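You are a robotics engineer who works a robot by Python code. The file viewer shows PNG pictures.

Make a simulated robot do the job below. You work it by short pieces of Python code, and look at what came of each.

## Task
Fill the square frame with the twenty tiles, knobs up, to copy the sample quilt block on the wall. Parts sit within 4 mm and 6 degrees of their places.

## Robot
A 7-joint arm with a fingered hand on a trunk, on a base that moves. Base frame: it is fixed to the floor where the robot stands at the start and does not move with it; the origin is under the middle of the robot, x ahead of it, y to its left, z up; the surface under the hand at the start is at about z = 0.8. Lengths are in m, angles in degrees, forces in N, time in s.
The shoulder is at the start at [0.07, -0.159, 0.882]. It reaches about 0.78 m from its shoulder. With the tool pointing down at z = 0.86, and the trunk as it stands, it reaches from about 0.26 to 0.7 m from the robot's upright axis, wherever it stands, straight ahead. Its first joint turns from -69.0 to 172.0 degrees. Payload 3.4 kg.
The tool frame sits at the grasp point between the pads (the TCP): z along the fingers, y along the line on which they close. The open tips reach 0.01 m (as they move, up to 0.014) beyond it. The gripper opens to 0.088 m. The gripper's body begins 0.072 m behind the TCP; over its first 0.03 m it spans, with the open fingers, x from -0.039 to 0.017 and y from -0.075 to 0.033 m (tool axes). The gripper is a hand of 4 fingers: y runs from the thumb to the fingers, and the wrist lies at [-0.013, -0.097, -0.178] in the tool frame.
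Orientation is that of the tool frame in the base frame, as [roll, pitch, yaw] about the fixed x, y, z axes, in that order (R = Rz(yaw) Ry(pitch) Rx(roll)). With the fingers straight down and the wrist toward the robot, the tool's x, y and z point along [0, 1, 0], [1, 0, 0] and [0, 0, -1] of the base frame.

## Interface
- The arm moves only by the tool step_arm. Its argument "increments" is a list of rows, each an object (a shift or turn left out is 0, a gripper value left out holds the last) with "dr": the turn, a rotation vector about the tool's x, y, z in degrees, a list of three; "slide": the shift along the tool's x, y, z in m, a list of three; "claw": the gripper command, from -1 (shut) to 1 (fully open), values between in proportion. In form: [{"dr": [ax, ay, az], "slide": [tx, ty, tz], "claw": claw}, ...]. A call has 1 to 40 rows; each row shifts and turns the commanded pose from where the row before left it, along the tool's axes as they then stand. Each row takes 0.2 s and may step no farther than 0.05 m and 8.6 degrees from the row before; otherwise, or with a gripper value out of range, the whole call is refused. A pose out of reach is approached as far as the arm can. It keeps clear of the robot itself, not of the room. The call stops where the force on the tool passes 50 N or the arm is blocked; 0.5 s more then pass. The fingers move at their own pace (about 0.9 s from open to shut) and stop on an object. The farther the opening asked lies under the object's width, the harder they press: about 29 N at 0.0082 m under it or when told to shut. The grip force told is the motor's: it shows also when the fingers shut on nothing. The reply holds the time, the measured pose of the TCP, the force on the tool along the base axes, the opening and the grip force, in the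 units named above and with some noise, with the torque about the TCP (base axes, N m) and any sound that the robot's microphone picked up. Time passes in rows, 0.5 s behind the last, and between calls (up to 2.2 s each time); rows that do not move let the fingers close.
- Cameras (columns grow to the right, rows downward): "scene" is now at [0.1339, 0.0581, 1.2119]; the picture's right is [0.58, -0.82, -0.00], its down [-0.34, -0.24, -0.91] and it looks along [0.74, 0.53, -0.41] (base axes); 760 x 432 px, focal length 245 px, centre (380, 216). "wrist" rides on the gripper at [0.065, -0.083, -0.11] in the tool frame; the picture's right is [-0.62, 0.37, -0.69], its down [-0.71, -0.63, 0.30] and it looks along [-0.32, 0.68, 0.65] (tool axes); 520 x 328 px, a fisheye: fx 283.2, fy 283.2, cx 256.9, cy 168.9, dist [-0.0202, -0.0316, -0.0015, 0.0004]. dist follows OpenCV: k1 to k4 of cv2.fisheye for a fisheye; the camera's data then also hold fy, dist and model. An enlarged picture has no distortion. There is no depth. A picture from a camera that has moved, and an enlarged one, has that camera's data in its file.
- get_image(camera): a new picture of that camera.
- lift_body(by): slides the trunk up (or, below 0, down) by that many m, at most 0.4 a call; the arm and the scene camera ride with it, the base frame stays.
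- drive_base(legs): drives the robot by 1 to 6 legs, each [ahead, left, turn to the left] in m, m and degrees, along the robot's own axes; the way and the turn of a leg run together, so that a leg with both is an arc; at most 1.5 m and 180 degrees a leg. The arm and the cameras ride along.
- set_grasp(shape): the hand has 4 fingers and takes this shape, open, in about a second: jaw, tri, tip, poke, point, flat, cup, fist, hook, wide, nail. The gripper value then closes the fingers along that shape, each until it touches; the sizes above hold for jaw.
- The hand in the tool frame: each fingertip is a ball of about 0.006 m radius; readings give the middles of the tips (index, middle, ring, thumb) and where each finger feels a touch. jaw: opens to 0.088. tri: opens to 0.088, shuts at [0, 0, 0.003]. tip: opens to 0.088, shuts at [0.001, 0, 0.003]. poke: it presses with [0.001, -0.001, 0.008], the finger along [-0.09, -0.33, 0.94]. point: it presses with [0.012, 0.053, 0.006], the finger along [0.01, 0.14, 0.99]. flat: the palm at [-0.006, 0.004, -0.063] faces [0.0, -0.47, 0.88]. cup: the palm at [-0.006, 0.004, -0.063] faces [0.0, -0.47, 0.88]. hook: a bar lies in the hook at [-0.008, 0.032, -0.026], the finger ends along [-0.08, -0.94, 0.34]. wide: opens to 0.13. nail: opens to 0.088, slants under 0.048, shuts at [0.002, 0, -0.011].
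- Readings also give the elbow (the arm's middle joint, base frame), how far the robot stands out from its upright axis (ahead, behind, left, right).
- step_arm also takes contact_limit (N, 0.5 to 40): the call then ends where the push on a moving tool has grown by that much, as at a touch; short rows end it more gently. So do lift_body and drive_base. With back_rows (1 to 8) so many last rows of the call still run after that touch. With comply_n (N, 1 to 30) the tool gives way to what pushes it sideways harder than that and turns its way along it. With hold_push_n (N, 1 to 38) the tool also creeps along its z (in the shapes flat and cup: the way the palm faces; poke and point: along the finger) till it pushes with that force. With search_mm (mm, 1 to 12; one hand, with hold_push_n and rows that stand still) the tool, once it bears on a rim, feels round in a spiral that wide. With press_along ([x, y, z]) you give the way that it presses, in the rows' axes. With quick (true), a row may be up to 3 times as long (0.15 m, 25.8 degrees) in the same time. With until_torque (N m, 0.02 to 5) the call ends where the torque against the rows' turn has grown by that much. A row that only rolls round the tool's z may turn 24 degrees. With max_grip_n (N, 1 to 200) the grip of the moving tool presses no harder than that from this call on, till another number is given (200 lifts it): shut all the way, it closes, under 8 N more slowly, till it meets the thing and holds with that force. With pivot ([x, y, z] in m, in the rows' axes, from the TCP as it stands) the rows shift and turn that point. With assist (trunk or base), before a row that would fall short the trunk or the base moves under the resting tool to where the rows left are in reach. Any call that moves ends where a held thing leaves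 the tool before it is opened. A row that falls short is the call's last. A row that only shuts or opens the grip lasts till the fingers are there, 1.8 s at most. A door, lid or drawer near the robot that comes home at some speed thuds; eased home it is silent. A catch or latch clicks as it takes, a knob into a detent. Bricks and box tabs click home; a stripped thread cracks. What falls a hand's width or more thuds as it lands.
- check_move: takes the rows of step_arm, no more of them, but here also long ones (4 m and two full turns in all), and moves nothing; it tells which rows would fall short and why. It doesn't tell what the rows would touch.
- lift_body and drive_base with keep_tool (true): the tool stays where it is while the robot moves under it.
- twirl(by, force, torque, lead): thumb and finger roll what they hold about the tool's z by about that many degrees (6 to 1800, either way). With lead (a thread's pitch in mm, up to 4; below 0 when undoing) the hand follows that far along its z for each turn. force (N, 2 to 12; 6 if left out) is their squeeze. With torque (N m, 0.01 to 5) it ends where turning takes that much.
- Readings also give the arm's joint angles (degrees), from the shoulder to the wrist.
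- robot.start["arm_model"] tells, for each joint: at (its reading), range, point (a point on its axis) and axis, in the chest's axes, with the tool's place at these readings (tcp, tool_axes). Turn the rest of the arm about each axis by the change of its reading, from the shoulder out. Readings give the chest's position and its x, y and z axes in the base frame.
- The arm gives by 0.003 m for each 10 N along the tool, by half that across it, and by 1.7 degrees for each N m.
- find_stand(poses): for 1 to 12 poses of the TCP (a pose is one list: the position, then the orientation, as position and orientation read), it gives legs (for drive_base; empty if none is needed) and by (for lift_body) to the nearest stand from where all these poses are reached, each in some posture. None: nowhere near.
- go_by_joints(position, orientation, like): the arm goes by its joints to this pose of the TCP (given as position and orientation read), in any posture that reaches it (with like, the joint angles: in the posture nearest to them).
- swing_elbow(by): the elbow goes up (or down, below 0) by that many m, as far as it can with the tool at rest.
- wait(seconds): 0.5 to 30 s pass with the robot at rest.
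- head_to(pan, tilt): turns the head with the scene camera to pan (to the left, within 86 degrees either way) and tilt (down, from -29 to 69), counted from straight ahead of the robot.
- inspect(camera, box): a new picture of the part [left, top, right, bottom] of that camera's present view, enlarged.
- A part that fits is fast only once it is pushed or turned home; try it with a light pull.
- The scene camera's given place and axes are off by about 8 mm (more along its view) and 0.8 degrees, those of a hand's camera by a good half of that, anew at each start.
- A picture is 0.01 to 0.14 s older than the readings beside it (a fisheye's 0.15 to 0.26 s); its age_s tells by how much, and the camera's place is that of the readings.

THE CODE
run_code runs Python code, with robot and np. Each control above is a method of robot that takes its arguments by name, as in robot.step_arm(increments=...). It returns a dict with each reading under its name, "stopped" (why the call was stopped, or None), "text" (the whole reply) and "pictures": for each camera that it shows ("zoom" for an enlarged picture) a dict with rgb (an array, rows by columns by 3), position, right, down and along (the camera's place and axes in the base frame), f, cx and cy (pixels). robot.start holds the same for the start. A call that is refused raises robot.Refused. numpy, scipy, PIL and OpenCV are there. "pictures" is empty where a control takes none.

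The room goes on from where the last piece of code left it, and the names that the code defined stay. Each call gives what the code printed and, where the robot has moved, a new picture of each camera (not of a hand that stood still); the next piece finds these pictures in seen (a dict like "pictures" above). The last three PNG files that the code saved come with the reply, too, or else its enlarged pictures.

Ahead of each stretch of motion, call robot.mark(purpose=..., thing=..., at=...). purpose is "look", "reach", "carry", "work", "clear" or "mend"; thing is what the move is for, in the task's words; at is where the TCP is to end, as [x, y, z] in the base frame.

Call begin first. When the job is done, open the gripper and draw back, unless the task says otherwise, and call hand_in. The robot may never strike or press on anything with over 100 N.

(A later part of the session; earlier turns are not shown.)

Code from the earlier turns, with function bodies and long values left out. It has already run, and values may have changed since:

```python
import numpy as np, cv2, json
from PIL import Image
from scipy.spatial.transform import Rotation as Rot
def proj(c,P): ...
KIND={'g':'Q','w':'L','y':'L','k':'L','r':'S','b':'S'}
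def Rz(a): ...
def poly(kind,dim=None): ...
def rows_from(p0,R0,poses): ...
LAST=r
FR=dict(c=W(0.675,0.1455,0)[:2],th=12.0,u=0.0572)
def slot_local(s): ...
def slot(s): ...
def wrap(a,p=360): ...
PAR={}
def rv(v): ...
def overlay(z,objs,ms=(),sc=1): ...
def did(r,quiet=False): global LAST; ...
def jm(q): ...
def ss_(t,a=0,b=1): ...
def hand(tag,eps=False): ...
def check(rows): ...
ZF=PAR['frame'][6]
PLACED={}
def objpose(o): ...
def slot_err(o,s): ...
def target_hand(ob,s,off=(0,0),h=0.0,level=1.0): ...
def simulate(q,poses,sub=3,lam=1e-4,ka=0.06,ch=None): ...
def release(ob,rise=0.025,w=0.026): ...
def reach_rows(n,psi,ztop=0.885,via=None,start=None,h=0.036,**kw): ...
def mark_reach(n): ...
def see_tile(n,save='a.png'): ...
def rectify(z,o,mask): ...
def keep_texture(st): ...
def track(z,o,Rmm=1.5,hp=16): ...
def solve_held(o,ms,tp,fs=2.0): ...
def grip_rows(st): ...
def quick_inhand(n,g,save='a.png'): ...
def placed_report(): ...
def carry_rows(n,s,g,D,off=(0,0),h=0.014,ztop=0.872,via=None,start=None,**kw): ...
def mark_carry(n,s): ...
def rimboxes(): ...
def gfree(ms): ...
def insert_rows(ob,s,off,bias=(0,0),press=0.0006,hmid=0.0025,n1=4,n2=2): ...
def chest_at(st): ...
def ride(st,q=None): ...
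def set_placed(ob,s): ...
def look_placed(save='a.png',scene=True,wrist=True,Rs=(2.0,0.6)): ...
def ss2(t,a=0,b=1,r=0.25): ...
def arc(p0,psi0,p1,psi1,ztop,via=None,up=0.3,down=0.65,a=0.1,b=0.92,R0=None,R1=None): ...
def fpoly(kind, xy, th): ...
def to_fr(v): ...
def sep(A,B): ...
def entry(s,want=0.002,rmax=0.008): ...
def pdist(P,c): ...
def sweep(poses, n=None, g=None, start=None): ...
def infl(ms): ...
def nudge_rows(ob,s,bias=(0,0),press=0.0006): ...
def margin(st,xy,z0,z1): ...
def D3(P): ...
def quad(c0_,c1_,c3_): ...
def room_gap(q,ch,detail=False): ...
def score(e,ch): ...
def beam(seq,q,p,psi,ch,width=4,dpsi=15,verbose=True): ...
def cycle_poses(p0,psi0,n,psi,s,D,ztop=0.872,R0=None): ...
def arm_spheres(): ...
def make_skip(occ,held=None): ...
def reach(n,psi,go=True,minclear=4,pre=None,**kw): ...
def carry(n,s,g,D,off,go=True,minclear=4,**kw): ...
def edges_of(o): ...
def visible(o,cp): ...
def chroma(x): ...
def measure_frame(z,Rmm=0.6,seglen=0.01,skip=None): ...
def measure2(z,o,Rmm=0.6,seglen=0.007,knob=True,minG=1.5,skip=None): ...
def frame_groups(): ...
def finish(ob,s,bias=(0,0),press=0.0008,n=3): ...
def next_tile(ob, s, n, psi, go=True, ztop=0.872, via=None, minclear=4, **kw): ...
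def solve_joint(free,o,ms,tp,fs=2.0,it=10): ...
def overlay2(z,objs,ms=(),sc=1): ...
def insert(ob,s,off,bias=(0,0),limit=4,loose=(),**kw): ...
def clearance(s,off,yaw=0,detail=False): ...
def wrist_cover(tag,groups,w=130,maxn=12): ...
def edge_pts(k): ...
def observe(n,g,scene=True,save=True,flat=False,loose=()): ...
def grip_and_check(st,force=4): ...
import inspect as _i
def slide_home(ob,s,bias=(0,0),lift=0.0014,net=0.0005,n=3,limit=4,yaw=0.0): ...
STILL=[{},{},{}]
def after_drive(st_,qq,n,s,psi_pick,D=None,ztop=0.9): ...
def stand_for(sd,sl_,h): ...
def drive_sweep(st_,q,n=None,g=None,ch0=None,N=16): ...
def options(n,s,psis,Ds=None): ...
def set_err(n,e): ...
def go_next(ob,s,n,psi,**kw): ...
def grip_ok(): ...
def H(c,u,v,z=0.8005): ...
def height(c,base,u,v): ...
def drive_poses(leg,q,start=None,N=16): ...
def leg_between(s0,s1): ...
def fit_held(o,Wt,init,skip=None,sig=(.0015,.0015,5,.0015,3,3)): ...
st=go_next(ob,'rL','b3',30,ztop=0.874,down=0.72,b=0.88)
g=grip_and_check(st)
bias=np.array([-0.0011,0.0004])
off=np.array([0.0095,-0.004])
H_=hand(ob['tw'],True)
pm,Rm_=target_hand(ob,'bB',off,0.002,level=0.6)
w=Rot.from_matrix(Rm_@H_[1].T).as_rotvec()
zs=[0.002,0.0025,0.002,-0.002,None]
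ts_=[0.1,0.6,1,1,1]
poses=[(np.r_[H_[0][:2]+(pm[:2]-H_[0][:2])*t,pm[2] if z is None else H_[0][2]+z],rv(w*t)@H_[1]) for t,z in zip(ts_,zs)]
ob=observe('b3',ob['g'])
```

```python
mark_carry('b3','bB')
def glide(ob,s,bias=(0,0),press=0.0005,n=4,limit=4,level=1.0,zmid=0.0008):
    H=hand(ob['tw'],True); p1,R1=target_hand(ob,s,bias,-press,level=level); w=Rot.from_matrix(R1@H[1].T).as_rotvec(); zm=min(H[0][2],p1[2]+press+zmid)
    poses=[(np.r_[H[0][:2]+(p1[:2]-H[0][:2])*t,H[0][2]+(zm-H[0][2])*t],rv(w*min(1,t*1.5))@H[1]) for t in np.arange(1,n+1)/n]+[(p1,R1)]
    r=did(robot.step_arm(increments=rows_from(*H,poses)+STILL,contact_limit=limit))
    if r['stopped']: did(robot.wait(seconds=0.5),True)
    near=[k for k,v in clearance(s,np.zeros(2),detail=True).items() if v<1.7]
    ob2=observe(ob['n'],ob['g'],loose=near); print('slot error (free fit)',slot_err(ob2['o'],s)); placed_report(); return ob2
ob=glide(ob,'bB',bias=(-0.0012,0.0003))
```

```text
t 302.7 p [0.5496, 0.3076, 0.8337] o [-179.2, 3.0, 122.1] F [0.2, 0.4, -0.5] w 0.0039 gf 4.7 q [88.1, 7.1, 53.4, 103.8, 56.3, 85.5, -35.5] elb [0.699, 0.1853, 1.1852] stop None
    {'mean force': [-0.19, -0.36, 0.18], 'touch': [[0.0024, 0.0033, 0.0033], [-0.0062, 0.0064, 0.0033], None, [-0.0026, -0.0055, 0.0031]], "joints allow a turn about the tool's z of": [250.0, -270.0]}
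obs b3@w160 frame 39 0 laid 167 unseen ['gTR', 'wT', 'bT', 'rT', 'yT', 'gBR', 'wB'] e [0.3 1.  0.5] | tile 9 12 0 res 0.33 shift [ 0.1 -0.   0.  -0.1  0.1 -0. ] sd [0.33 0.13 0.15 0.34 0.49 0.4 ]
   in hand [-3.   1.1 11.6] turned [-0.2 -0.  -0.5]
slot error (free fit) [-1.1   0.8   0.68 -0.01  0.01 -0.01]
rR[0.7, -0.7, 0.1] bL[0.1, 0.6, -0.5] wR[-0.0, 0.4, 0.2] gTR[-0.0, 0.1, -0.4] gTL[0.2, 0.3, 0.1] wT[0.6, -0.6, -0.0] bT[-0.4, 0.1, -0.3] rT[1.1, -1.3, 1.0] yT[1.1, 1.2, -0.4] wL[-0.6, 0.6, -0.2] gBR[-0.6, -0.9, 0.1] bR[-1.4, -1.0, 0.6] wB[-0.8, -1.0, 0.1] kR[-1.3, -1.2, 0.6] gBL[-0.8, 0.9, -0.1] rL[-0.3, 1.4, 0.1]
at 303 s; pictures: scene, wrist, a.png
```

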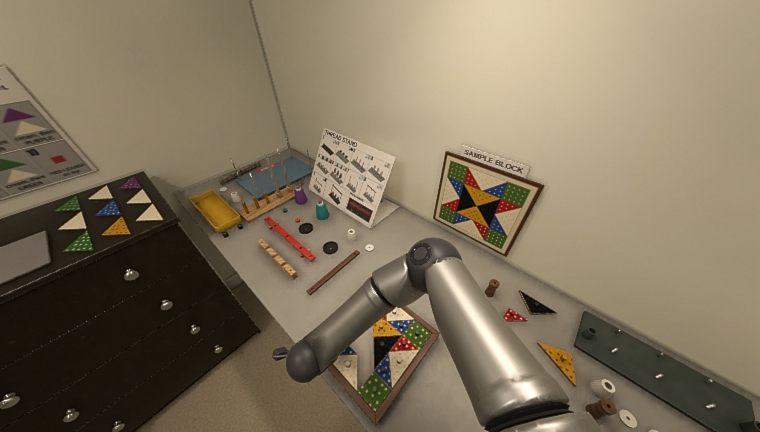

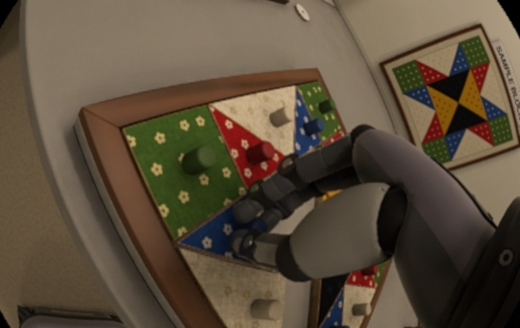

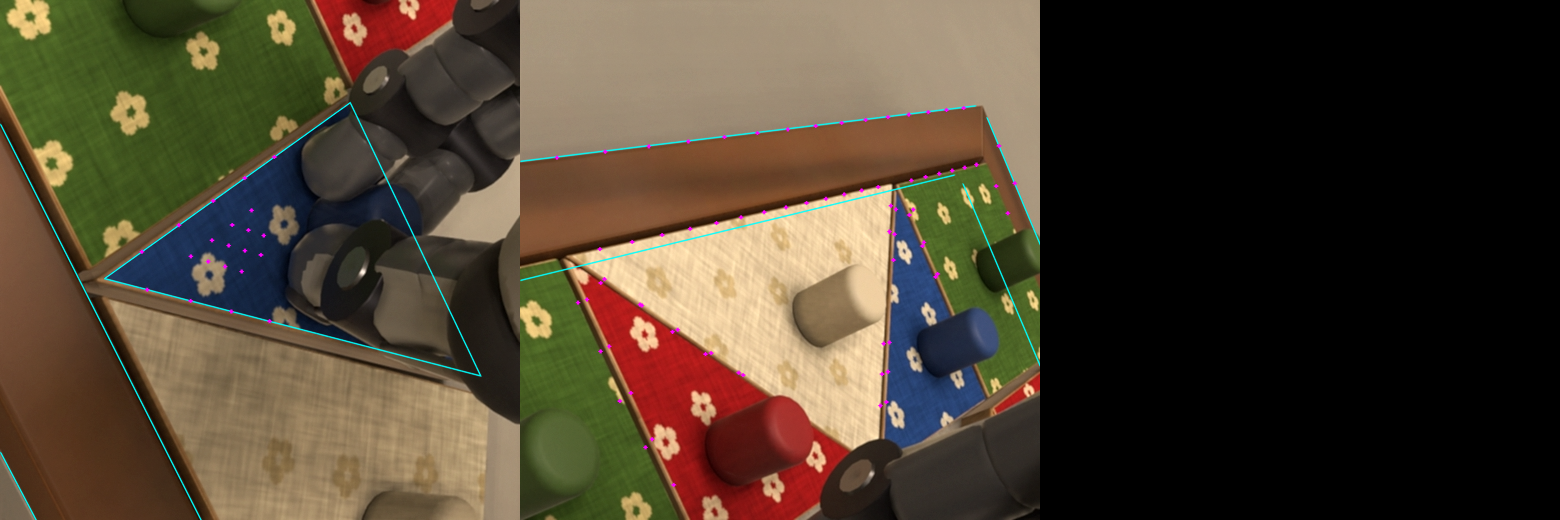

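```python
set_placed(ob,'bB')
entry('kL',0.003); entry('rB',0.003); entry('yB',0.003)
options('k1','kL',range(-75,0,15))
```

```text
entry kL [-1.5  0. ] {'bL': 1.5, 'gTL': 3.5, 'yT': 1.8, 'wL': 1.8, 'kR': 2.0, 'gBL': 1.9, 'rL': 2.4, 'bB': 1.5} home {'bL': 1.5, 'gTL': 2.0, 'rT': 2.9, 'yT': 0.7, 'wL': 1.8, 'kR': 3.0, 'gBL': 2.6, 'rL': 2.4, 'bB': 3.0}
entry rB [0.5 0. ] {'wall': 2.1, 'gBR': 1.9, 'bR': 2.2, 'wB': 1.1, 'kR': 1.3, 'bB': 3.2} home {'wall': 1.6, 'gBR': 1.9, 'bR': 2.2, 'wB': 0.7, 'kR': 1.7, 'bB': 2.9}
entry yB [0.  1.5] {'yT': 1.8, 'wB': 2.0, 'kR': 1.7, 'gBL': 1.8, 'rL': 1.6, 'bB': 1.6} home {'yT': 2.8, 'gBR': 2.6, 'bR': 2.9, 'wB': 2.0, 'kR': 0.7, 'gBL': 2.6, 'rL': 3.1, 'bB': 1.6}
12.7 gap 8 body 163 step 18 ['28.2', '0', 'palm', 'spool1'] k1 kL psi -75 D 92 jm 25 32 q4 [ 44. 120.] err 0 trav 612 [79, 57, 47, 44, 96, 75, -46] [91, 16, 50, 103, 58, 83, -29]
5.8 gap 34 body 163 step 16 ['28.2', '0', 'palm', 'spool1'] k1 kL psi -60 D 92 jm 26 37 q4 [ 57. 122.] err 0 trav 584 [87, 62, 40, 57, 86, 68, -48] [92, 20, 48, 109, 49, 78, -37]
5.9 gap 63 body 163 step 14 ['28.2', '0', 'palm', 'spool1'] k1 kL psi -45 D 92 jm 27 44 q4 [ 68. 124.] err 0 trav 585 [94, 67, 34, 68, 76, 61, -51] [94, 23, 45, 113, 39, 71, -45]
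6.2 gap 57 body 163 step 13 ['28.2', '0', 'palm', 'spool1'] k1 kL psi -30 D 92 jm 28 50 q4 [ 75. 126.] err 0 trav 620 [101, 71, 27, 75, 65, 53, -56] [96, 27, 42, 116, 30, 62, -54]
7.3 gap 51 body 161 step 14 ['28.2', '0', 'palm', 'spool1'] k1 kL psi -15 D 92 jm 28 53 q4 [ 80. 127.] err 0 trav 727 [109, 75, 19, 80, 55, 45, -62] [98, 30, 38, 116, 22, 52, -63]
at 303 s; pictures: none, as the robot has not moved
```

```python
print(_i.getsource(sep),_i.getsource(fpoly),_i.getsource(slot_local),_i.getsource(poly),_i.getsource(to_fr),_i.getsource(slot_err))
st=go_next(ob,'bB','k1',-48,ztop=0.895,down=0.75,b=0.86,up=0.3)
```

```text
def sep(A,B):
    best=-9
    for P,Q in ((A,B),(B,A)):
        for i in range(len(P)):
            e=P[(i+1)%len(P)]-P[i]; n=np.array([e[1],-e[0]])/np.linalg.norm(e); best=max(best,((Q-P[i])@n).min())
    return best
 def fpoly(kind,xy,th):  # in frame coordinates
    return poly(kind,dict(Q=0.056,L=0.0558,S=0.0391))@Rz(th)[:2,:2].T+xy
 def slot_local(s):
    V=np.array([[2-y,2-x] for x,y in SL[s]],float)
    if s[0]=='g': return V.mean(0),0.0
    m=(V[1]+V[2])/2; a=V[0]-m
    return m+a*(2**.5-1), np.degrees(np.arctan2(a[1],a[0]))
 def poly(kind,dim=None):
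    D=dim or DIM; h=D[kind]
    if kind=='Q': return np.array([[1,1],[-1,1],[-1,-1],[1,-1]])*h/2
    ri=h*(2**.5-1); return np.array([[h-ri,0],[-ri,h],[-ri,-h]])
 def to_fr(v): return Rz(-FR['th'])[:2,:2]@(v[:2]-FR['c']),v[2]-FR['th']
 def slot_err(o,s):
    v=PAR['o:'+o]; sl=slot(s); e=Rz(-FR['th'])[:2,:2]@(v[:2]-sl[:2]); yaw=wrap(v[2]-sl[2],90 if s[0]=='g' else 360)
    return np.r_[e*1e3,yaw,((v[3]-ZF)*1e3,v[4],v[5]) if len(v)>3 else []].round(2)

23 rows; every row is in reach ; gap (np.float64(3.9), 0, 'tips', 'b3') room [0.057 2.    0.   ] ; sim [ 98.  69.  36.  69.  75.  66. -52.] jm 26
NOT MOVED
at 303 s; pictures: scene, wrist
```

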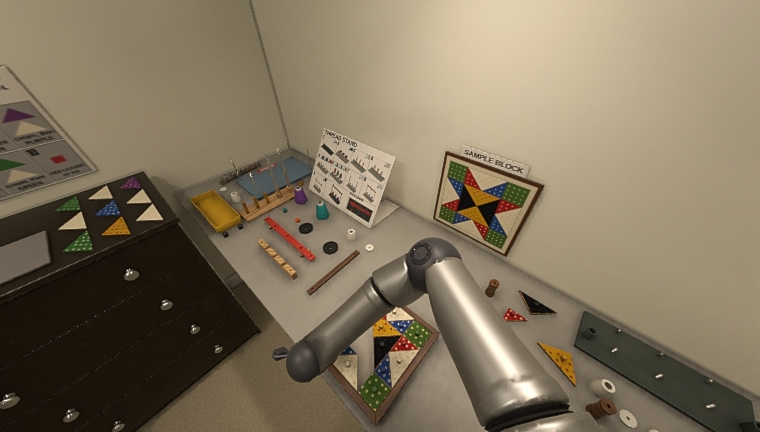

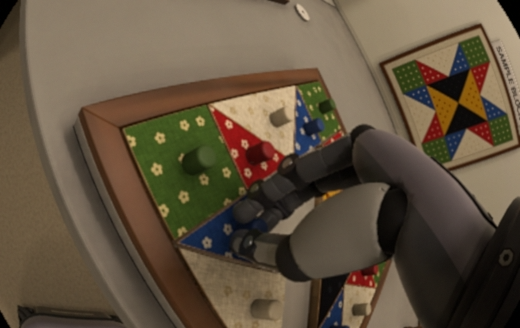

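```python
del PLACED['b3']
st=go_next(ob,'bB','k1',-48,ztop=0.895,down=0.75,b=0.86,up=0.25)
```

```text
23 rows; every row is in reach ; gap (np.float64(11.0), 1, 'tips', 'r2') room [0.057 2.    0.   ] ; sim [ 98.  69.  36.  69.  75.  66. -52.] jm 25
    {"joints allow a turn about the tool's z of": [250.0, -270.0]}
t 310.4 p [1.0806, 0.0606, 0.8469] o [179.7, 0.3, 41.8] F [0.6, -1.0, 0.6] w 0.0235 gf 0.1 q [101.2, 69.4, 33.2, 70.9, 74.8, 67.3, -51.3] elb [0.8621, -0.0556, 1.2096] stop None
    {'mean force': [0.46, 0.09, -0.13], "joints allow a turn about the tool's z of": [40.0, -80.0]}
see k1 26 res 0.015 shift [-0.3 -2.  -0.4 -0.6] sd [0.04 0.13 0.06 0.27] in hand [-1.2  0.5 38.6]
grip gap (np.float64(27.6), 0, 'palm', 'spool1') knob z 0.8083 hand [1.0806 0.0603 0.847 ] [1.0806 0.0606 0.8469] room [0.058 2.    0.   ]
at 310 s; pictures: scene, wrist, a.png
```

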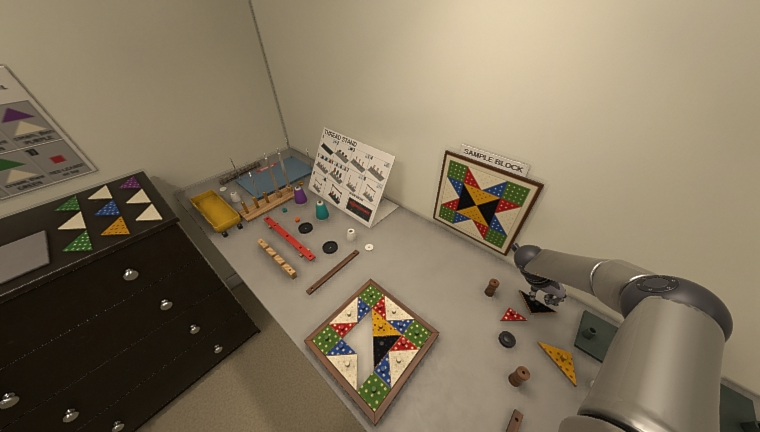

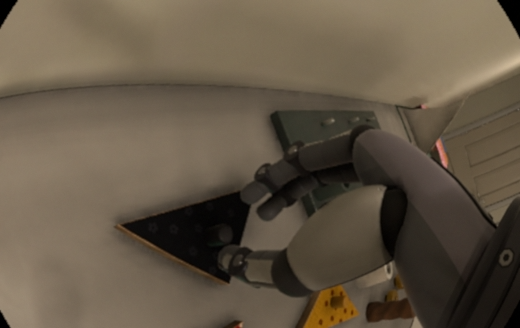

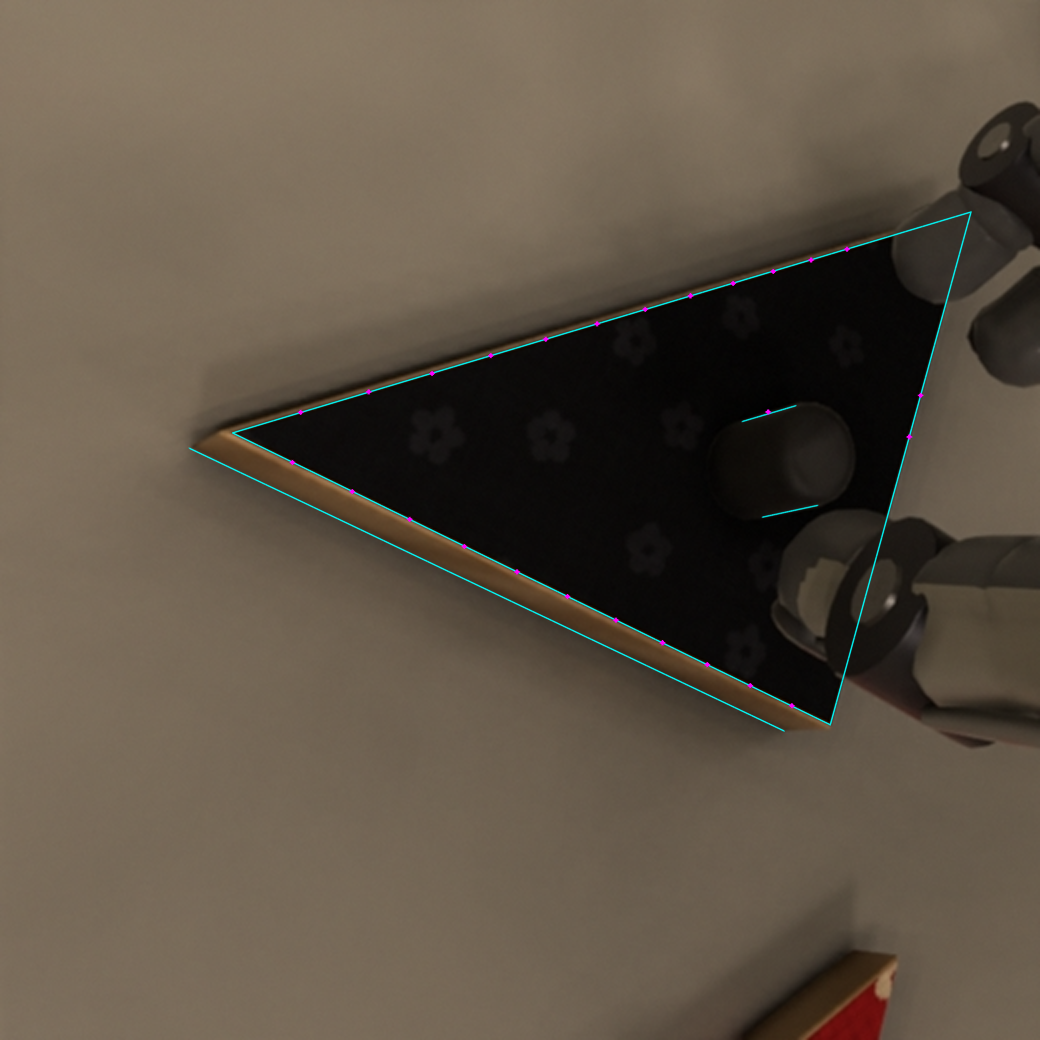

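```python
def clip_poly(V,zc):
    out=[]
    for i in range(len(V)):
        a,b=V[i],V[(i+1)%len(V)]
        if a[2]<=zc: out.append(a)
        if (a[2]-zc)*(b[2]-zc)<0: out.append(a+(b-a)*(zc-a[2])/(b[2]-a[2]))
    return np.array(out)
def tile_local(s,off,h,u,al,yaw=0.0):
    # bottom corners of the tile in frame coordinates; z counted from the frame floor; the side toward u is tipped down by al degrees
    c,th=slot_local(s); V=np.c_[fpoly(KIND[s[0]],np.zeros(2),th+yaw),np.full(4 if s[0]=='g' else 3,-0.0092)]; Rt=rv(np.radians(al)*np.cross([0,0,1.],np.r_[u,0]))
    return V@Rt.T+np.r_[c*FR['u']+off,0.0092+h],Rt
def clear3(s,off,h,u,al,yaw=0.0,zc=0.0105,detail=False):
    V,_=tile_local(s,np.array(off,float),h,u,al,yaw); A=clip_poly(V,zc)
    if len(A)<3: return {} if detail else 0.02
    A=A[:,:2]; d={'wall':PAR['frame'][3]-np.abs(A).max()}
    for k,sk in PLACED.items(): d[sk]=sep(A,fpoly(KIND[k[0]],*to_fr(PAR['o:'+k+'@1'])))
    return {k:float(round(v*1e3,1)) for k,v in d.items() if v<0.006} if detail else min(d.values())
def lead_plan(s,u,al,low=0.0025,rmax=0.007):
    u=np.array(u,float)/np.linalg.norm(u); V,_=tile_local(s,np.zeros(2),0,u,al); h=low-V[:,2].min()
    gg=np.arange(-rmax,rmax+1e-6,0.001); best=max((min(clear3(s,(a,b),h,u,al),0.004)-0.05*np.hypot(a,b),a,b) for a in gg for b in gg); off=np.array(best[1:])
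    print(s,'u',u.round(2),'al',al,'h',round(h*1e3,1),'off',(off*1e3).round(1),clear3(s,off,h,u,al,detail=True),'corner z',((V[:,2]+h)*1e3).round(1)); return dict(u=u,al=al,h=h,off=off)
for u_,al in (((1,0),5),((1,0),6),((1,0.4),6)): lead_plan('kL',u_,al)
for u_,al in (((-1,0),8),((-1,0),10),((-1,0.4),10),((-1,1),12)): lead_plan('rB',u_,al)
keep={k:PAR['o:'+k+'@1'].copy() for k in PLACED}; lp=look_placed(save='b.png',scene=True,wrist=False)
for k in keep: PAR['o:'+k+'@1'][:]=keep[k]
z=min(lp['Ss'],key=lambda z:np.linalg.norm(proj(z,np.r_[slot('yB')[:2],ZF])[0]-[380,216])); Image.fromarray(overlay(z,['frame']+[k+'@1' for k in PLACED],[],2)).save('b.png')
g=grip_and_check(st,force=5)
carry('k1','kL',g,92,(-0.005,-0.003),go=False,ztop=0.905,up=0.22,down=0.7,b=0.88,a=0.12,h=0.018)
```

```text
kL u [1. 0.] al 5 h 7.3 off [-7. -3.] {'bL': 4.6, 'yT': 4.1, 'wL': 4.8, 'kR': 4.1, 'rL': 5.4} corner z [ 7.4  2.5 12.2]
kL u [1. 0.] al 6 h 8.3 off [-7. -3.] {'bL': 4.6, 'yT': 4.3, 'wL': 4.8, 'kR': 4.2, 'rL': 5.5} corner z [ 8.3  2.5 14.2]
kL u [0.93 0.37] al 6 h 8.8 off [-7. -2.] {'bL': 4.0, 'yT': 4.6, 'wL': 4.1, 'kR': 4.6, 'rL': 4.8} corner z [10.1  2.5 13.3]
rB u [-1.  0.] al 8 h 7.9 off [0. 0.] {'wall': 3.3, 'gBR': 1.9, 'bR': 2.2, 'wB': 1.6, 'kR': 0.9, 'bB': 3.6} corner z [10.2 10.2  2.5]
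rB u [-1.  0.] al 10 h 9.1 off [6. 3.] {'gBR': 4.9, 'bR': 5.2, 'wB': 4.0, 'kR': 5.0} corner z [12.1 12.1  2.5]
rB u [-0.93  0.37] al 10 h 7.6 off [3. 2.] {'gBR': 3.2, 'bR': 3.7, 'wB': 3.0, 'kR': 3.8, 'bB': 5.0} corner z [11.4  7.8  2.5]
rB u [-0.71  0.71] al 12 h 5.7 off [0. 2.] {'wall': 3.2, 'gBR': 2.4, 'bR': 3.2, 'wB': 1.6, 'kR': 2.3, 'bB': 3.7} corner z [10.6  2.5  2.5]
rR[0.8, -0.9, 0.3] bL[-0.5, 0.0, -0.5] wR[-0.2, 0.2, 0.3] gTR[-0.0, 0.4, -0.2] gTL[-0.0, -0.2, 0.1] wT[0.6, -0.6, 0.0] bT[-0.2, 0.1, -0.4] rT[0.6, -1.5, 1.2] yT[1.0, -1.7, -0.4] wL[-0.4, 0.4, -0.2] gBR[-0.4, -0.8, 0.3] bR[-0.9, -0.9, 0.6] wB[-1.0, -1.3, 0.0] kR[-1.2, -0.7, -0.4] gBL[-0.6, 0.7, 0.4] rL[1.0, 0.9, -0.2] bB[-1.4, 0.7, 1.5]
   pts 0 69 {'rR': 61, 'bL': 55, 'wR': 33, 'gTR': 36, 'gTL': 39, 'wT': 68, 'bT': 44, 'rT': 58, 'yT': 62, 'wL': 55, 'gBR': 17, 'bR': 34, 'wB': 25, 'kR': 58, 'gBL': 22, 'rL': 39, 'bB': 47}
t 312.6 p [1.0806, 0.0604, 0.8194] o [179.9, -0.2, 41.8] F [0.7, 0.6, -0.2] w 0.003 gf 3.2 q [94.4, 65.8, 33.7, 66.5, 77.9, 62.3, -49.9] elb [0.8647, -0.0385, 1.1958] stop None
    {'mean force': [0.17, -0.42, 0.46], 'touch': [[0.0029, 0.0033, 0.004], [-0.0054, 0.0049, 0.0037], None, [-0.0005, -0.0066, 0.0046]], "joints allow a turn about the tool's z of": [40.0, -80.0]}
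in hand [-1.7 -0.2 12. ] turn vs expected [ 0.4  0.1 -0.6] pts 20 38 res 0.36 sd [0.02 0.09 0.04 0.1  0.13 0.13]
22 rows; every row is in reach ; gap (np.float64(12.6), 19, 'tile', 'b3') room [0.058 2.    0.   ] ; sim [ 96.  22.  47. 115.  44.  75. -44.] jm 31
NOT MOVED
at 313 s; pictures: scene, wrist, b.png
```

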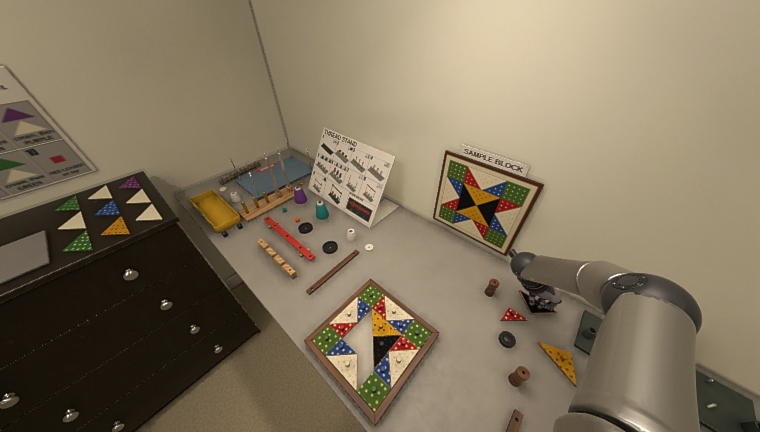

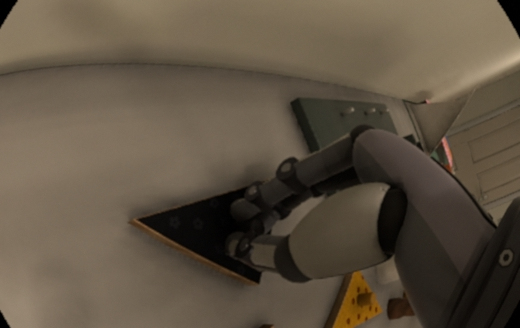

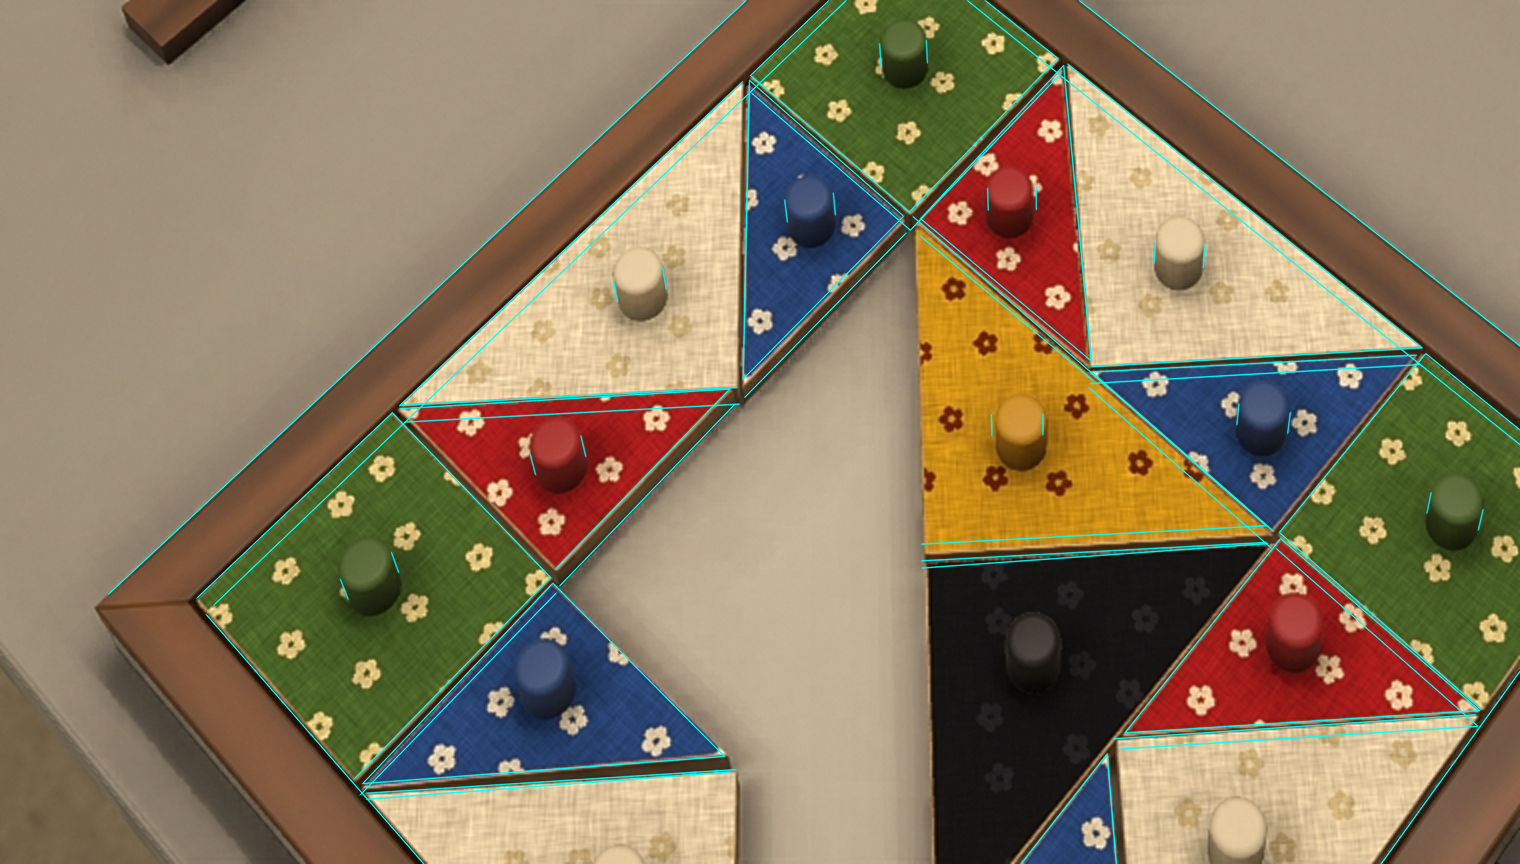

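```python
set_err('y1',(0.4,-1.2,-0.3)); set_err('w3',(-0.9,-1.2,0.0)); set_err('k2',(-1.2,-0.9,0.0))
LP=lead_plan('kL',(1,0),5.5)
if grip_ok(): ob=carry('k1','kL',g,92,(-0.006,-0.003),ztop=0.905,up=0.22,down=0.66,b=0.86,a=0.12,h=0.018)
```

```text
kL u [1. 0.] al 5.5 h 7.8 off [-7. -3.] {'bL': 4.6, 'yT': 5.5, 'wL': 4.8, 'kR': 4.2, 'rL': 5.5} corner z [ 7.8  2.5 13.2]
23 rows; every row is in reach ; gap (np.float64(11.9), 19, 'tile', 'b3') room [0.058 2.    0.   ] ; sim [ 96.  22.  47. 115.  44.  75. -44.] jm 31
t 318.0 p [0.6215, 0.3086, 0.855] o [-179.8, -0.1, 133.2] F [0.3, -0.2, 0.5] w 0.0056 gf 5.0 q [96.2, 23.4, 47.6, 115.6, 43.7, 75.2, -44.4] elb [0.7673, 0.1439, 1.2207] stop None
    {'mean force': [-0.29, 0.25, -0.11], 'touch': [[0.0025, 0.0034, 0.0029], [-0.0058, 0.0039, 0.0033], None, [-0.0008, -0.0058, 0.0026]], "joints allow a turn about the tool's z of": [270.0, -260.0]}
obs k1@w165 frame 55 28 laid 492 unseen ['wT', 'rT'] e [-1.3  0.2  0.5] | tile 53 38 0 res 0.45 shift [ 0.1  0.1  0.  -0.1 -0.  -0. ] sd [0.12 0.07 0.05 0.12 0.13 0.13]
   in hand [-2.   0.5 11. ] turned [-0.   0.2  0.4]
slot error [-4.79 -2.02 -0.45 21.93 -0.13  0.33]
rR[0.6, -0.6, 0.4] bL[-0.7, 0.2, -0.2] wR[-0.1, 0.3, 0.2] gTR[-0.2, 0.2, -0.2] gTL[0.1, 0.3, 0.2] wT[0.6, -0.6, -0.0] bT[-0.6, 0.3, -0.4] rT[1.1, -1.3, 1.0] yT[1.0, -1.8, -0.0] wL[-0.7, 0.6, -0.2] gBR[-0.5, -0.6, -0.0] bR[-1.3, -1.1, 0.7] wB[-1.0, -0.9, -0.0] kR[-0.5, -1.0, -0.4] gBL[-0.7, 0.8, -0.1] rL[-0.4, 1.5, 0.0] bB[-1.1, 0.8, 1.5]
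at 318 s; pictures: scene, wrist, a.png
```

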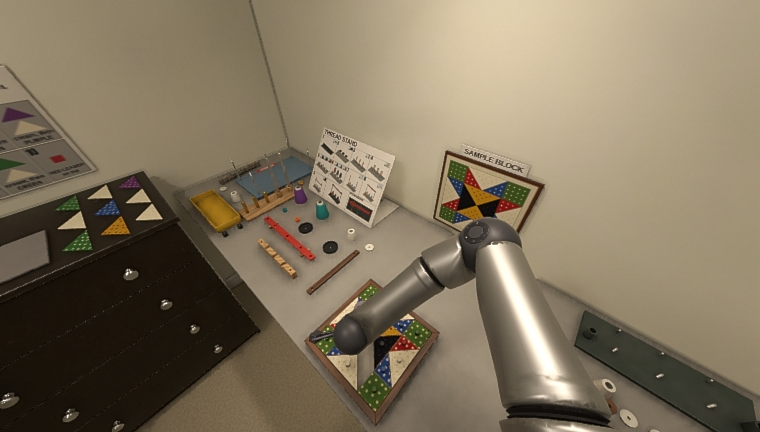

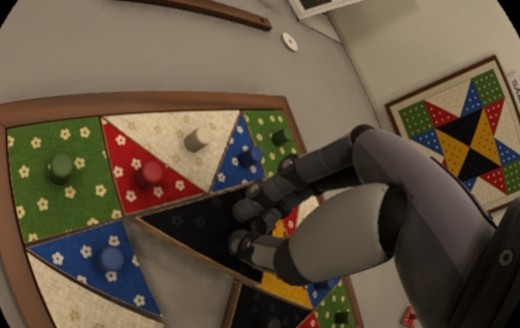

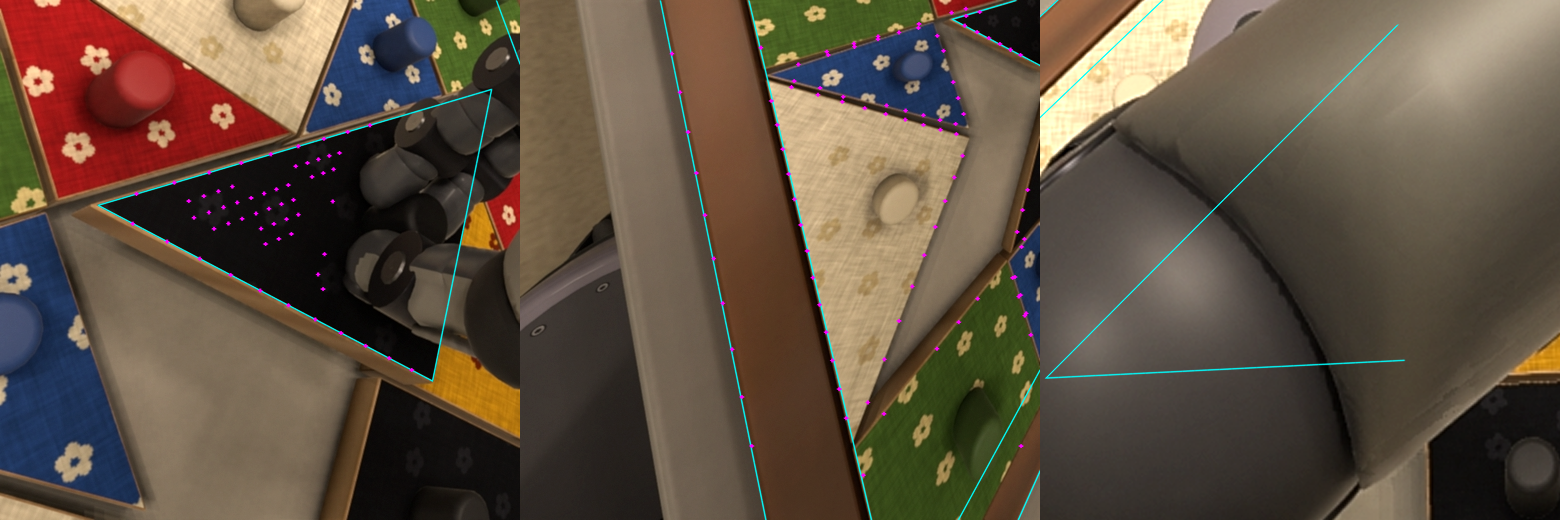

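```python
def target_hand3(ob,s,off,h,u,al):
    sl=slot(s); p,R=objpose(ob['o']); v=PAR['o:'+ob['o']]; th=v[2]-wrap(v[2]-sl[2],90 if s[0]=='g' else 360); RF=Rz(FR['th'])
    Rt=rv(np.radians(al)*np.cross([0,0,1.],RF@np.r_[u,0])); foot=np.r_[sl[:2]+RF[:2,:2]@np.array(off),ZF+h-0.0092]+Rt@np.array([0,0,0.0092])
    ph,Rh=hand(ob['tw'],True); dR=Rt@Rz(th)@R.T; return foot+dR@(ph-p),dR@Rh
def lead_in(ob,s,LP,off,bias,n1=5,n2=3,n3=4,press=0.0005,limit=4,go=True,bias2=None):
    off=np.array(off,float); bias=np.array(bias,float); b2=bias if bias2 is None else np.array(bias2,float); u,al,h=LP['u'],LP['al'],LP['h']
    print('A',clear3(s,off,h,u,al,detail=True),'B',clear3(s,bias,h,u,al,detail=True),'C',clearance(s,b2,detail=True))
    H=hand(ob['tw'],True); pa,Ra=target_hand3(ob,s,off,h,u,al); w=Rot.from_matrix(Ra@H[1].T).as_rotvec(); poses=[]
    for i in range(1,n1+1):
        t=i/n1; a=ss_(t,0,0.6); poses.append((np.r_[H[0][:2]+(pa[:2]-H[0][:2])*a,H[0][2]+(pa[2]-H[0][2])*ss_(t,0.1,1.1)/ss_(1,0.1,1.1)],rv(w*a)@H[1]))
    for i in range(1,n2+1): poses.append(target_hand3(ob,s,off+(bias-off)*i/n2,h,u,al))
    for i in range(1,n3+1): t=i/n3; poses.append(target_hand3(ob,s,bias+(b2-bias)*t,h+(-press-h)*t,u,al*(1-t)))
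    rows=rows_from(*H,poses); c_=check(rows); Q=simulate(LAST['joint angles'],poses); print(c_,'jm',round(jm(Q).min()),Q[n1].round(0))
    if not(go and c_.startswith('every')): return ob
    r=did(robot.step_arm(increments=rows+STILL,contact_limit=limit))
    if r['stopped']: did(robot.wait(seconds=0.5),True)
    near=[k for k,v in clearance(s,np.zeros(2),detail=True).items() if v<1.7]
    ob2=observe(ob['n'],ob['g'],loose=near); print('slot error (free fit)',slot_err(ob2['o'],s)); placed_report(); return ob2
set_err('y1',(0.6,-1.4,-0.2))
ob=lead_in(ob,'kL',LP,(-0.005,-0.0024),(0.0012,0.0007))
```

```text
A {'bL': 3.6, 'yT': 4.8, 'wL': 4.2, 'kR': 3.9, 'rL': 4.9} B {'bL': 0.5, 'gTL': 1.9, 'rT': 3.4, 'yT': 2.6, 'wL': 1.1, 'kR': 2.6, 'rL': 1.8} C {'bL': 0.5, 'gTL': 0.8, 'rT': 2.6, 'yT': 2.0, 'wL': 1.1, 'kR': 3.2, 'gBL': 3.7, 'rL': 1.8}
every row is in reach jm 41 [ 95.  26.  47. 114.  43.  69. -46.]
t 321.2 p [0.6243, 0.3142, 0.8334] o [179.5, -0.2, 133.8] F [-0.7, -0.5, -0.4] w 0.0054 gf 5.3 q [92.3, 22.8, 46.7, 112.0, 39.8, 73.8, -44.1] elb [0.7624, 0.1475, 1.202] stop None
    {'mean force': [-0.13, -0.12, -0.02], 'touch': [[0.0041, 0.0043, 0.003], [-0.0062, 0.0048, 0.0037], None, [-0.0012, -0.0045, 0.0022]], "joints allow a turn about the tool's z of": [270.0, -250.0]}
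obs k1@w167 frame 38 36 laid 460 unseen ['wT', 'rT'] e [-0.5 -0.5  0.4] | tile 41 38 0 res 0.38 shift [-0.1 -0.1  0.   0.1  0.  -0. ] sd [0.12 0.07 0.06 0.11 0.13 0.13]
   in hand [-2.2  0.7 11.1] turned [ 0.9 -1.5  1.8]
slot error (free fit) [ 0.52  0.61 -1.64  0.04 -1.31 -0.24]
rR[0.6, -0.6, 0.6] bL[-0.7, 0.2, -0.2] wR[-0.1, 0.3, 0.2] gTR[-0.1, 0.1, -0.2] gTL[0.2, 0.3, 0.3] wT[0.6, -0.6, -0.0] bT[-0.5, 0.2, -0.6] rT[1.1, -1.3, 1.0] yT[0.9, -1.8, -0.6] wL[-0.7, 0.6, -0.2] gBR[-0.5, -0.6, -0.0] bR[-1.5, -1.3, 0.7] wB[-1.1, -1.0, 0.0] kR[-0.5, -0.9, -0.4] gBL[-0.8, 0.8, -0.2] rL[-0.5, 2.4, 0.2] bB[-1.1, 0.7, 1.6]
at 321 s; pictures: scene, wrist, a.png
```

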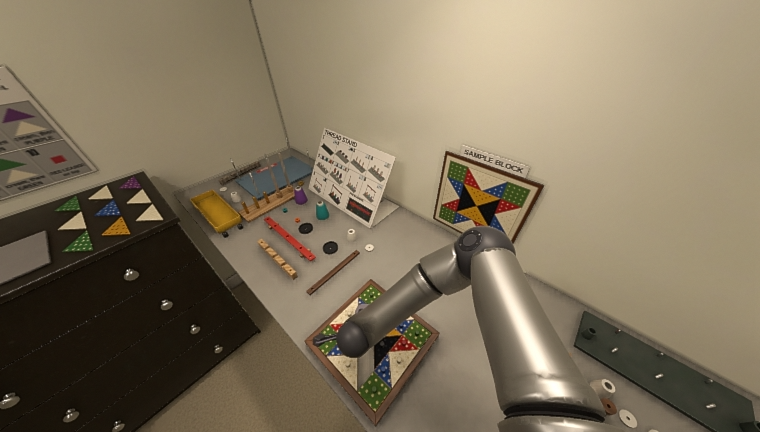

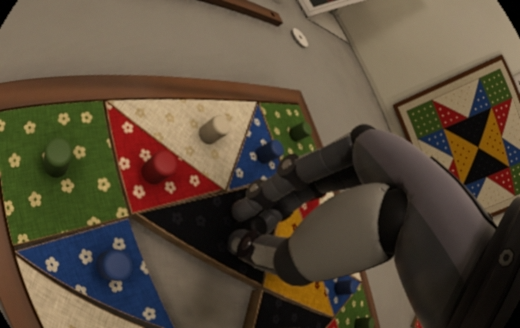

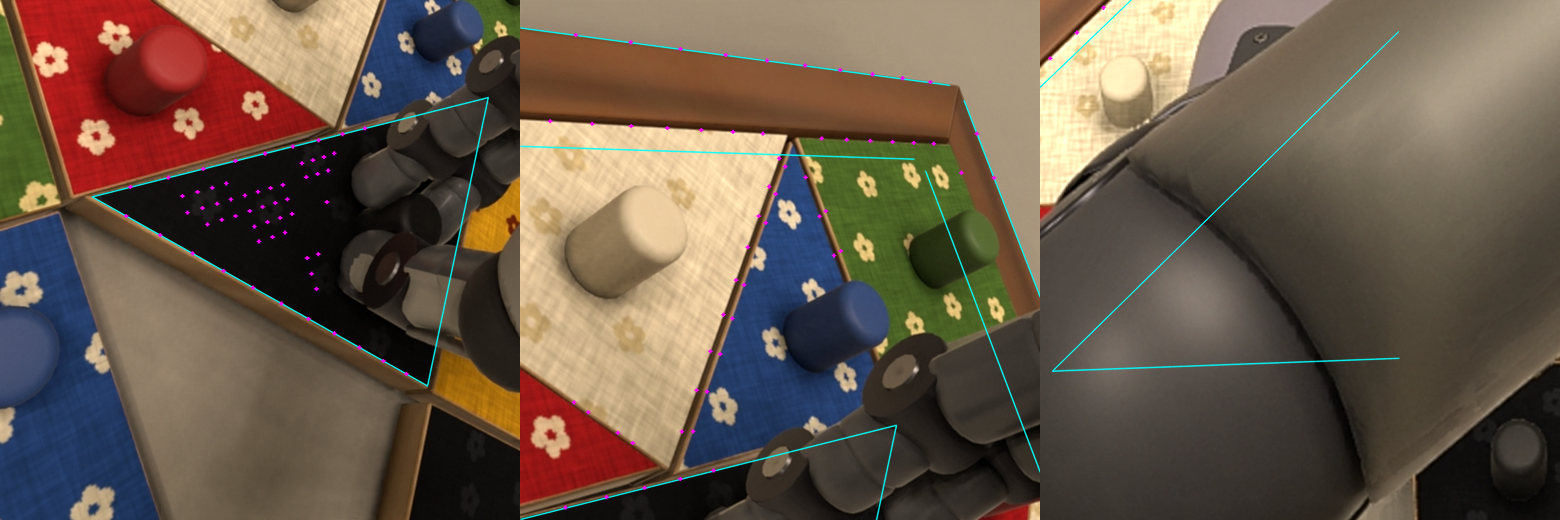

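```python
set_placed(ob,'kL'); entry('yB',0.003); entry('rB',0.003); lead_plan('yB',(1,0),9); lead_plan('rB',(-1,0),9.5); del PLACED['k1']
options('r3','rB',range(-75,-10,15))
```

```text
entry yB [0. 0.] {'yT': 2.7, 'gBR': 2.3, 'bR': 3.1, 'wB': 2.3, 'kR': 0.9, 'gBL': 2.4, 'bB': 1.0, 'kL': 1.1} home {'yT': 2.7, 'gBR': 2.3, 'bR': 3.1, 'wB': 2.3, 'kR': 0.9, 'gBL': 2.4, 'bB': 1.0, 'kL': 1.1}
entry rB [ 0.  -0.5] {'wall': 1.6, 'gBR': 1.1, 'bR': 2.0, 'wB': 1.4, 'kR': 1.1, 'bB': 2.9} home {'wall': 1.6, 'gBR': 1.6, 'bR': 2.5, 'wB': 1.0, 'kR': 1.1, 'bB': 2.6}
yB u [1. 0.] al 9 h 7.5 off [-1.  0.] {'yT': 4.7, 'wB': 4.7, 'kR': 2.5, 'bB': 3.5, 'kL': 3.2} corner z [ 2.5 11.2 11.2]
rB u [-1.  0.] al 9.5 h 8.8 off [4. 2.] {'gBR': 3.6, 'bR': 4.5, 'wB': 3.4, 'kR': 3.6} corner z [11.6 11.6  2.5]
6.0 gap 82 body 190 step 14 ['14.5', '0', 'ring', 'spool1'] r3 rB psi -75 D -87 jm 22 35 q4 [ 71. 119.] err 0 trav 554 [88, 63, 46, 71, 87, 80, -25] [84, 40, 59, 103, 121, 48, 91]
5.7 gap 108 body 189 step 14 ['18.7', '0', 'ring', 'spool1'] r3 rB psi -60 D -87 jm 23 39 q4 [ 79. 121.] err 0 trav 536 [93, 66, 42, 79, 77, 76, -30] [84, 35, 61, 99, 122, 57, 80]
5.6 gap 107 body 188 step 14 ['28.2', '0', 'palm', 'spool1'] r3 rB psi -45 D -87 jm 24 42 q4 [ 87. 122.] err 0 trav 541 [98, 69, 37, 87, 67, 72, -36] [83, 30, 61, 95, 122, 65, 70]
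5.8 gap 101 body 185 step 14 ['24.1', '0', 'fingers', 'disc'] r3 rB psi -30 D -87 jm 25 42 q4 [ 92. 124.] err 0 trav 576 [103, 73, 31, 93, 56, 67, -42] [83, 26, 61, 92, 119, 73, 60]
6.5 gap 90 body 178 step 16 ['17.2', '0', 'fingers', 'disc'] r3 rB psi -15 D -87 jm 25 36 q4 [ 91. 125.] err 0 trav 645 [110, 78, 24, 98, 45, 61, -50] [84, 21, 61, 91, 116, 79, 52]
at 321 s; pictures: none, as the robot has not moved
```

```python
ob=finish(ob,'kL',bias=(0.0016,0.0007),press=0.0006,n=2)
```

```text
t 322.3 p [0.6274, 0.3123, 0.8339] o [178.8, -1.3, 135.3] F [-0.2, -0.3, 0.1] w 0.0058 gf 5.2 q [92.5, 23.6, 45.8, 113.0, 37.2, 72.9, -43.4] elb [0.7678, 0.14, 1.2055] stop None
    {'mean force': [0.14, 0.12, -0.32], 'touch': [[0.0041, 0.0033, 0.0026], [-0.0062, 0.0048, 0.0031], None, [-0.001, -0.0061, 0.0027]], "joints allow a turn about the tool's z of": [270.0, -250.0]}
obs k1@w169 frame 43 34 laid 457 unseen ['wT', 'rT'] e [-0.5 -0.3  0.7] | tile 47 40 0 res 0.41 shift [ 0.1  0.  -0.  -0.1 -0.1 -0.1] sd [0.11 0.07 0.06 0.11 0.13 0.13]
   in hand [-2.2  0.7 11.1] turned [ 0.1 -0.   0.9]
slot error (free fit) [ 1.75  0.09 -1.16 -0.35 -0.3   0.08]
rR[0.6, -0.7, 0.8] bL[-0.8, 0.2, -0.2] wR[-0.2, 0.3, 0.2] gTR[-0.1, 0.1, -0.1] gTL[0.1, 0.3, 0.3] wT[0.6, -0.6, -0.0] bT[-0.5, 0.2, -0.7] rT[1.1, -1.3, 1.0] yT[1.2, -2.0, -0.6] wL[-0.8, 0.6, -0.2] gBR[-0.6, -0.5, 0.0] bR[-1.6, -1.4, 0.7] wB[-1.0, -0.9, -0.1] kR[-0.5, -0.9, -0.4] gBL[-0.8, 0.8, 0.0] rL[-0.5, 2.0, -0.5] bB[-1.2, 1.0, 1.5]
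at 322 s; pictures: scene, wrist, a.png
```

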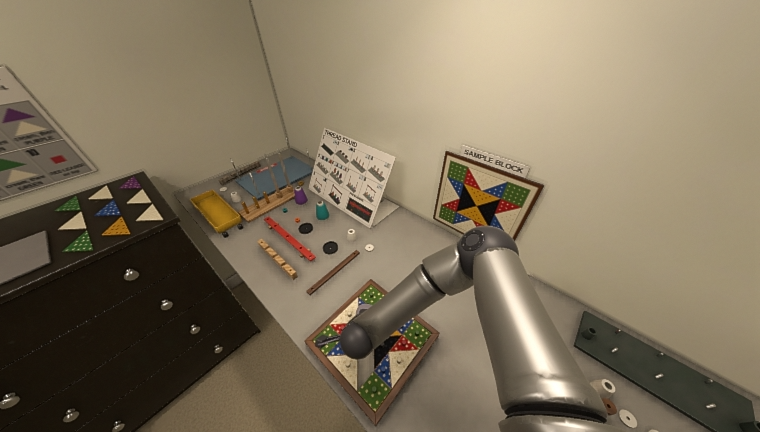

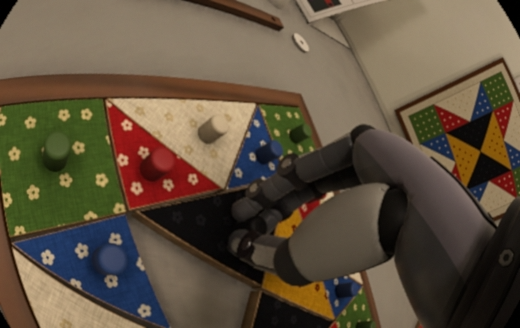

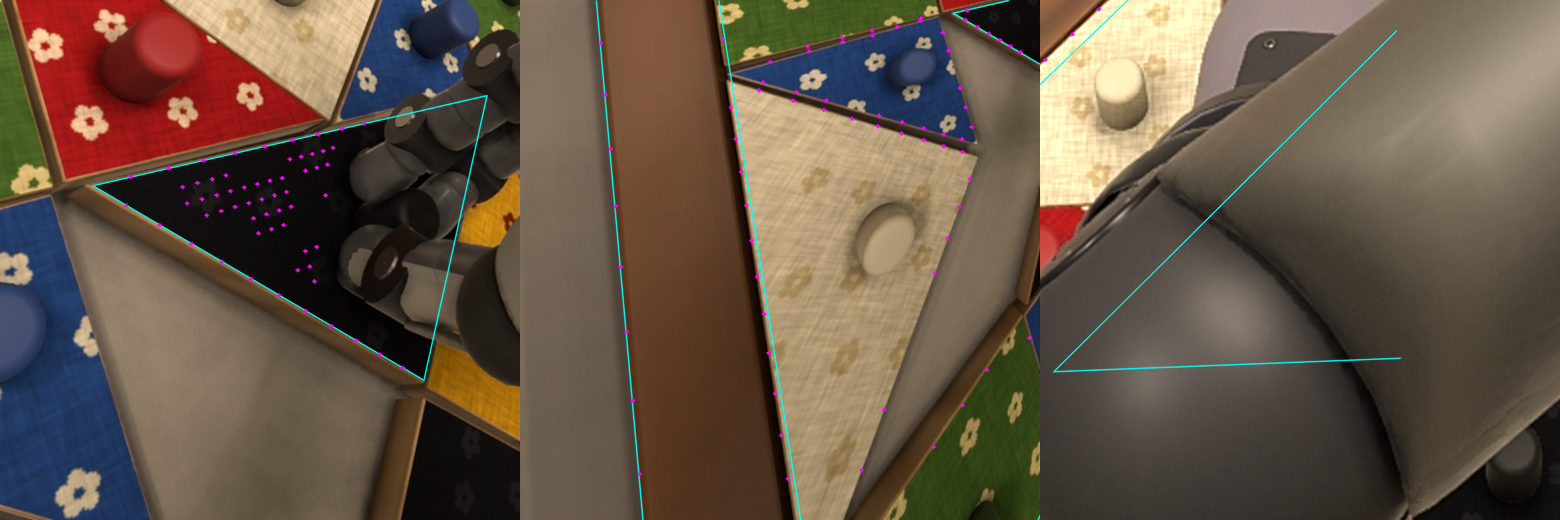

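```python
st=go_next(ob,'kL','r3',-45,ztop=0.885,down=0.75,b=0.86,up=0.22)
```

```text
19 rows; every row is in reach ; gap (np.float64(19.5), 1, 'tips', 'y1') room [ 0.106  1.    15.   ] ; sim [103.  72.  36.  90.  66.  76. -38.] jm 31
    {"joints allow a turn about the tool's z of": [270.0, -250.0]}
t 328.9 p [0.9999, 0.088, 0.8444] o [-179.9, 0.1, 45.2] F [0.6, 0.7, 0.7] w 0.0265 gf 0.0 q [104.9, 71.7, 34.1, 90.6, 66.4, 75.5, -37.6] elb [0.8677, -0.067, 1.2138] stop None
    {'mean force': [-0.08, -0.09, 0.26], "joints allow a turn about the tool's z of": [240.0, -100.0]}
see r3 19 res 0.005 shift [-1.   0.  -0.1 -0.6] sd [0.05 0.19 0.11 0.27] in hand [-0.9  0.6 36.3]
grip gap (np.float64(27.6), 0, 'palm', 'spool1') knob z 0.8083 hand [0.9988 0.0877 0.8446] [0.9999 0.088  0.8444] room [ 0.11  1.   15.  ]
at 329 s; pictures: scene, wrist, a.png
```

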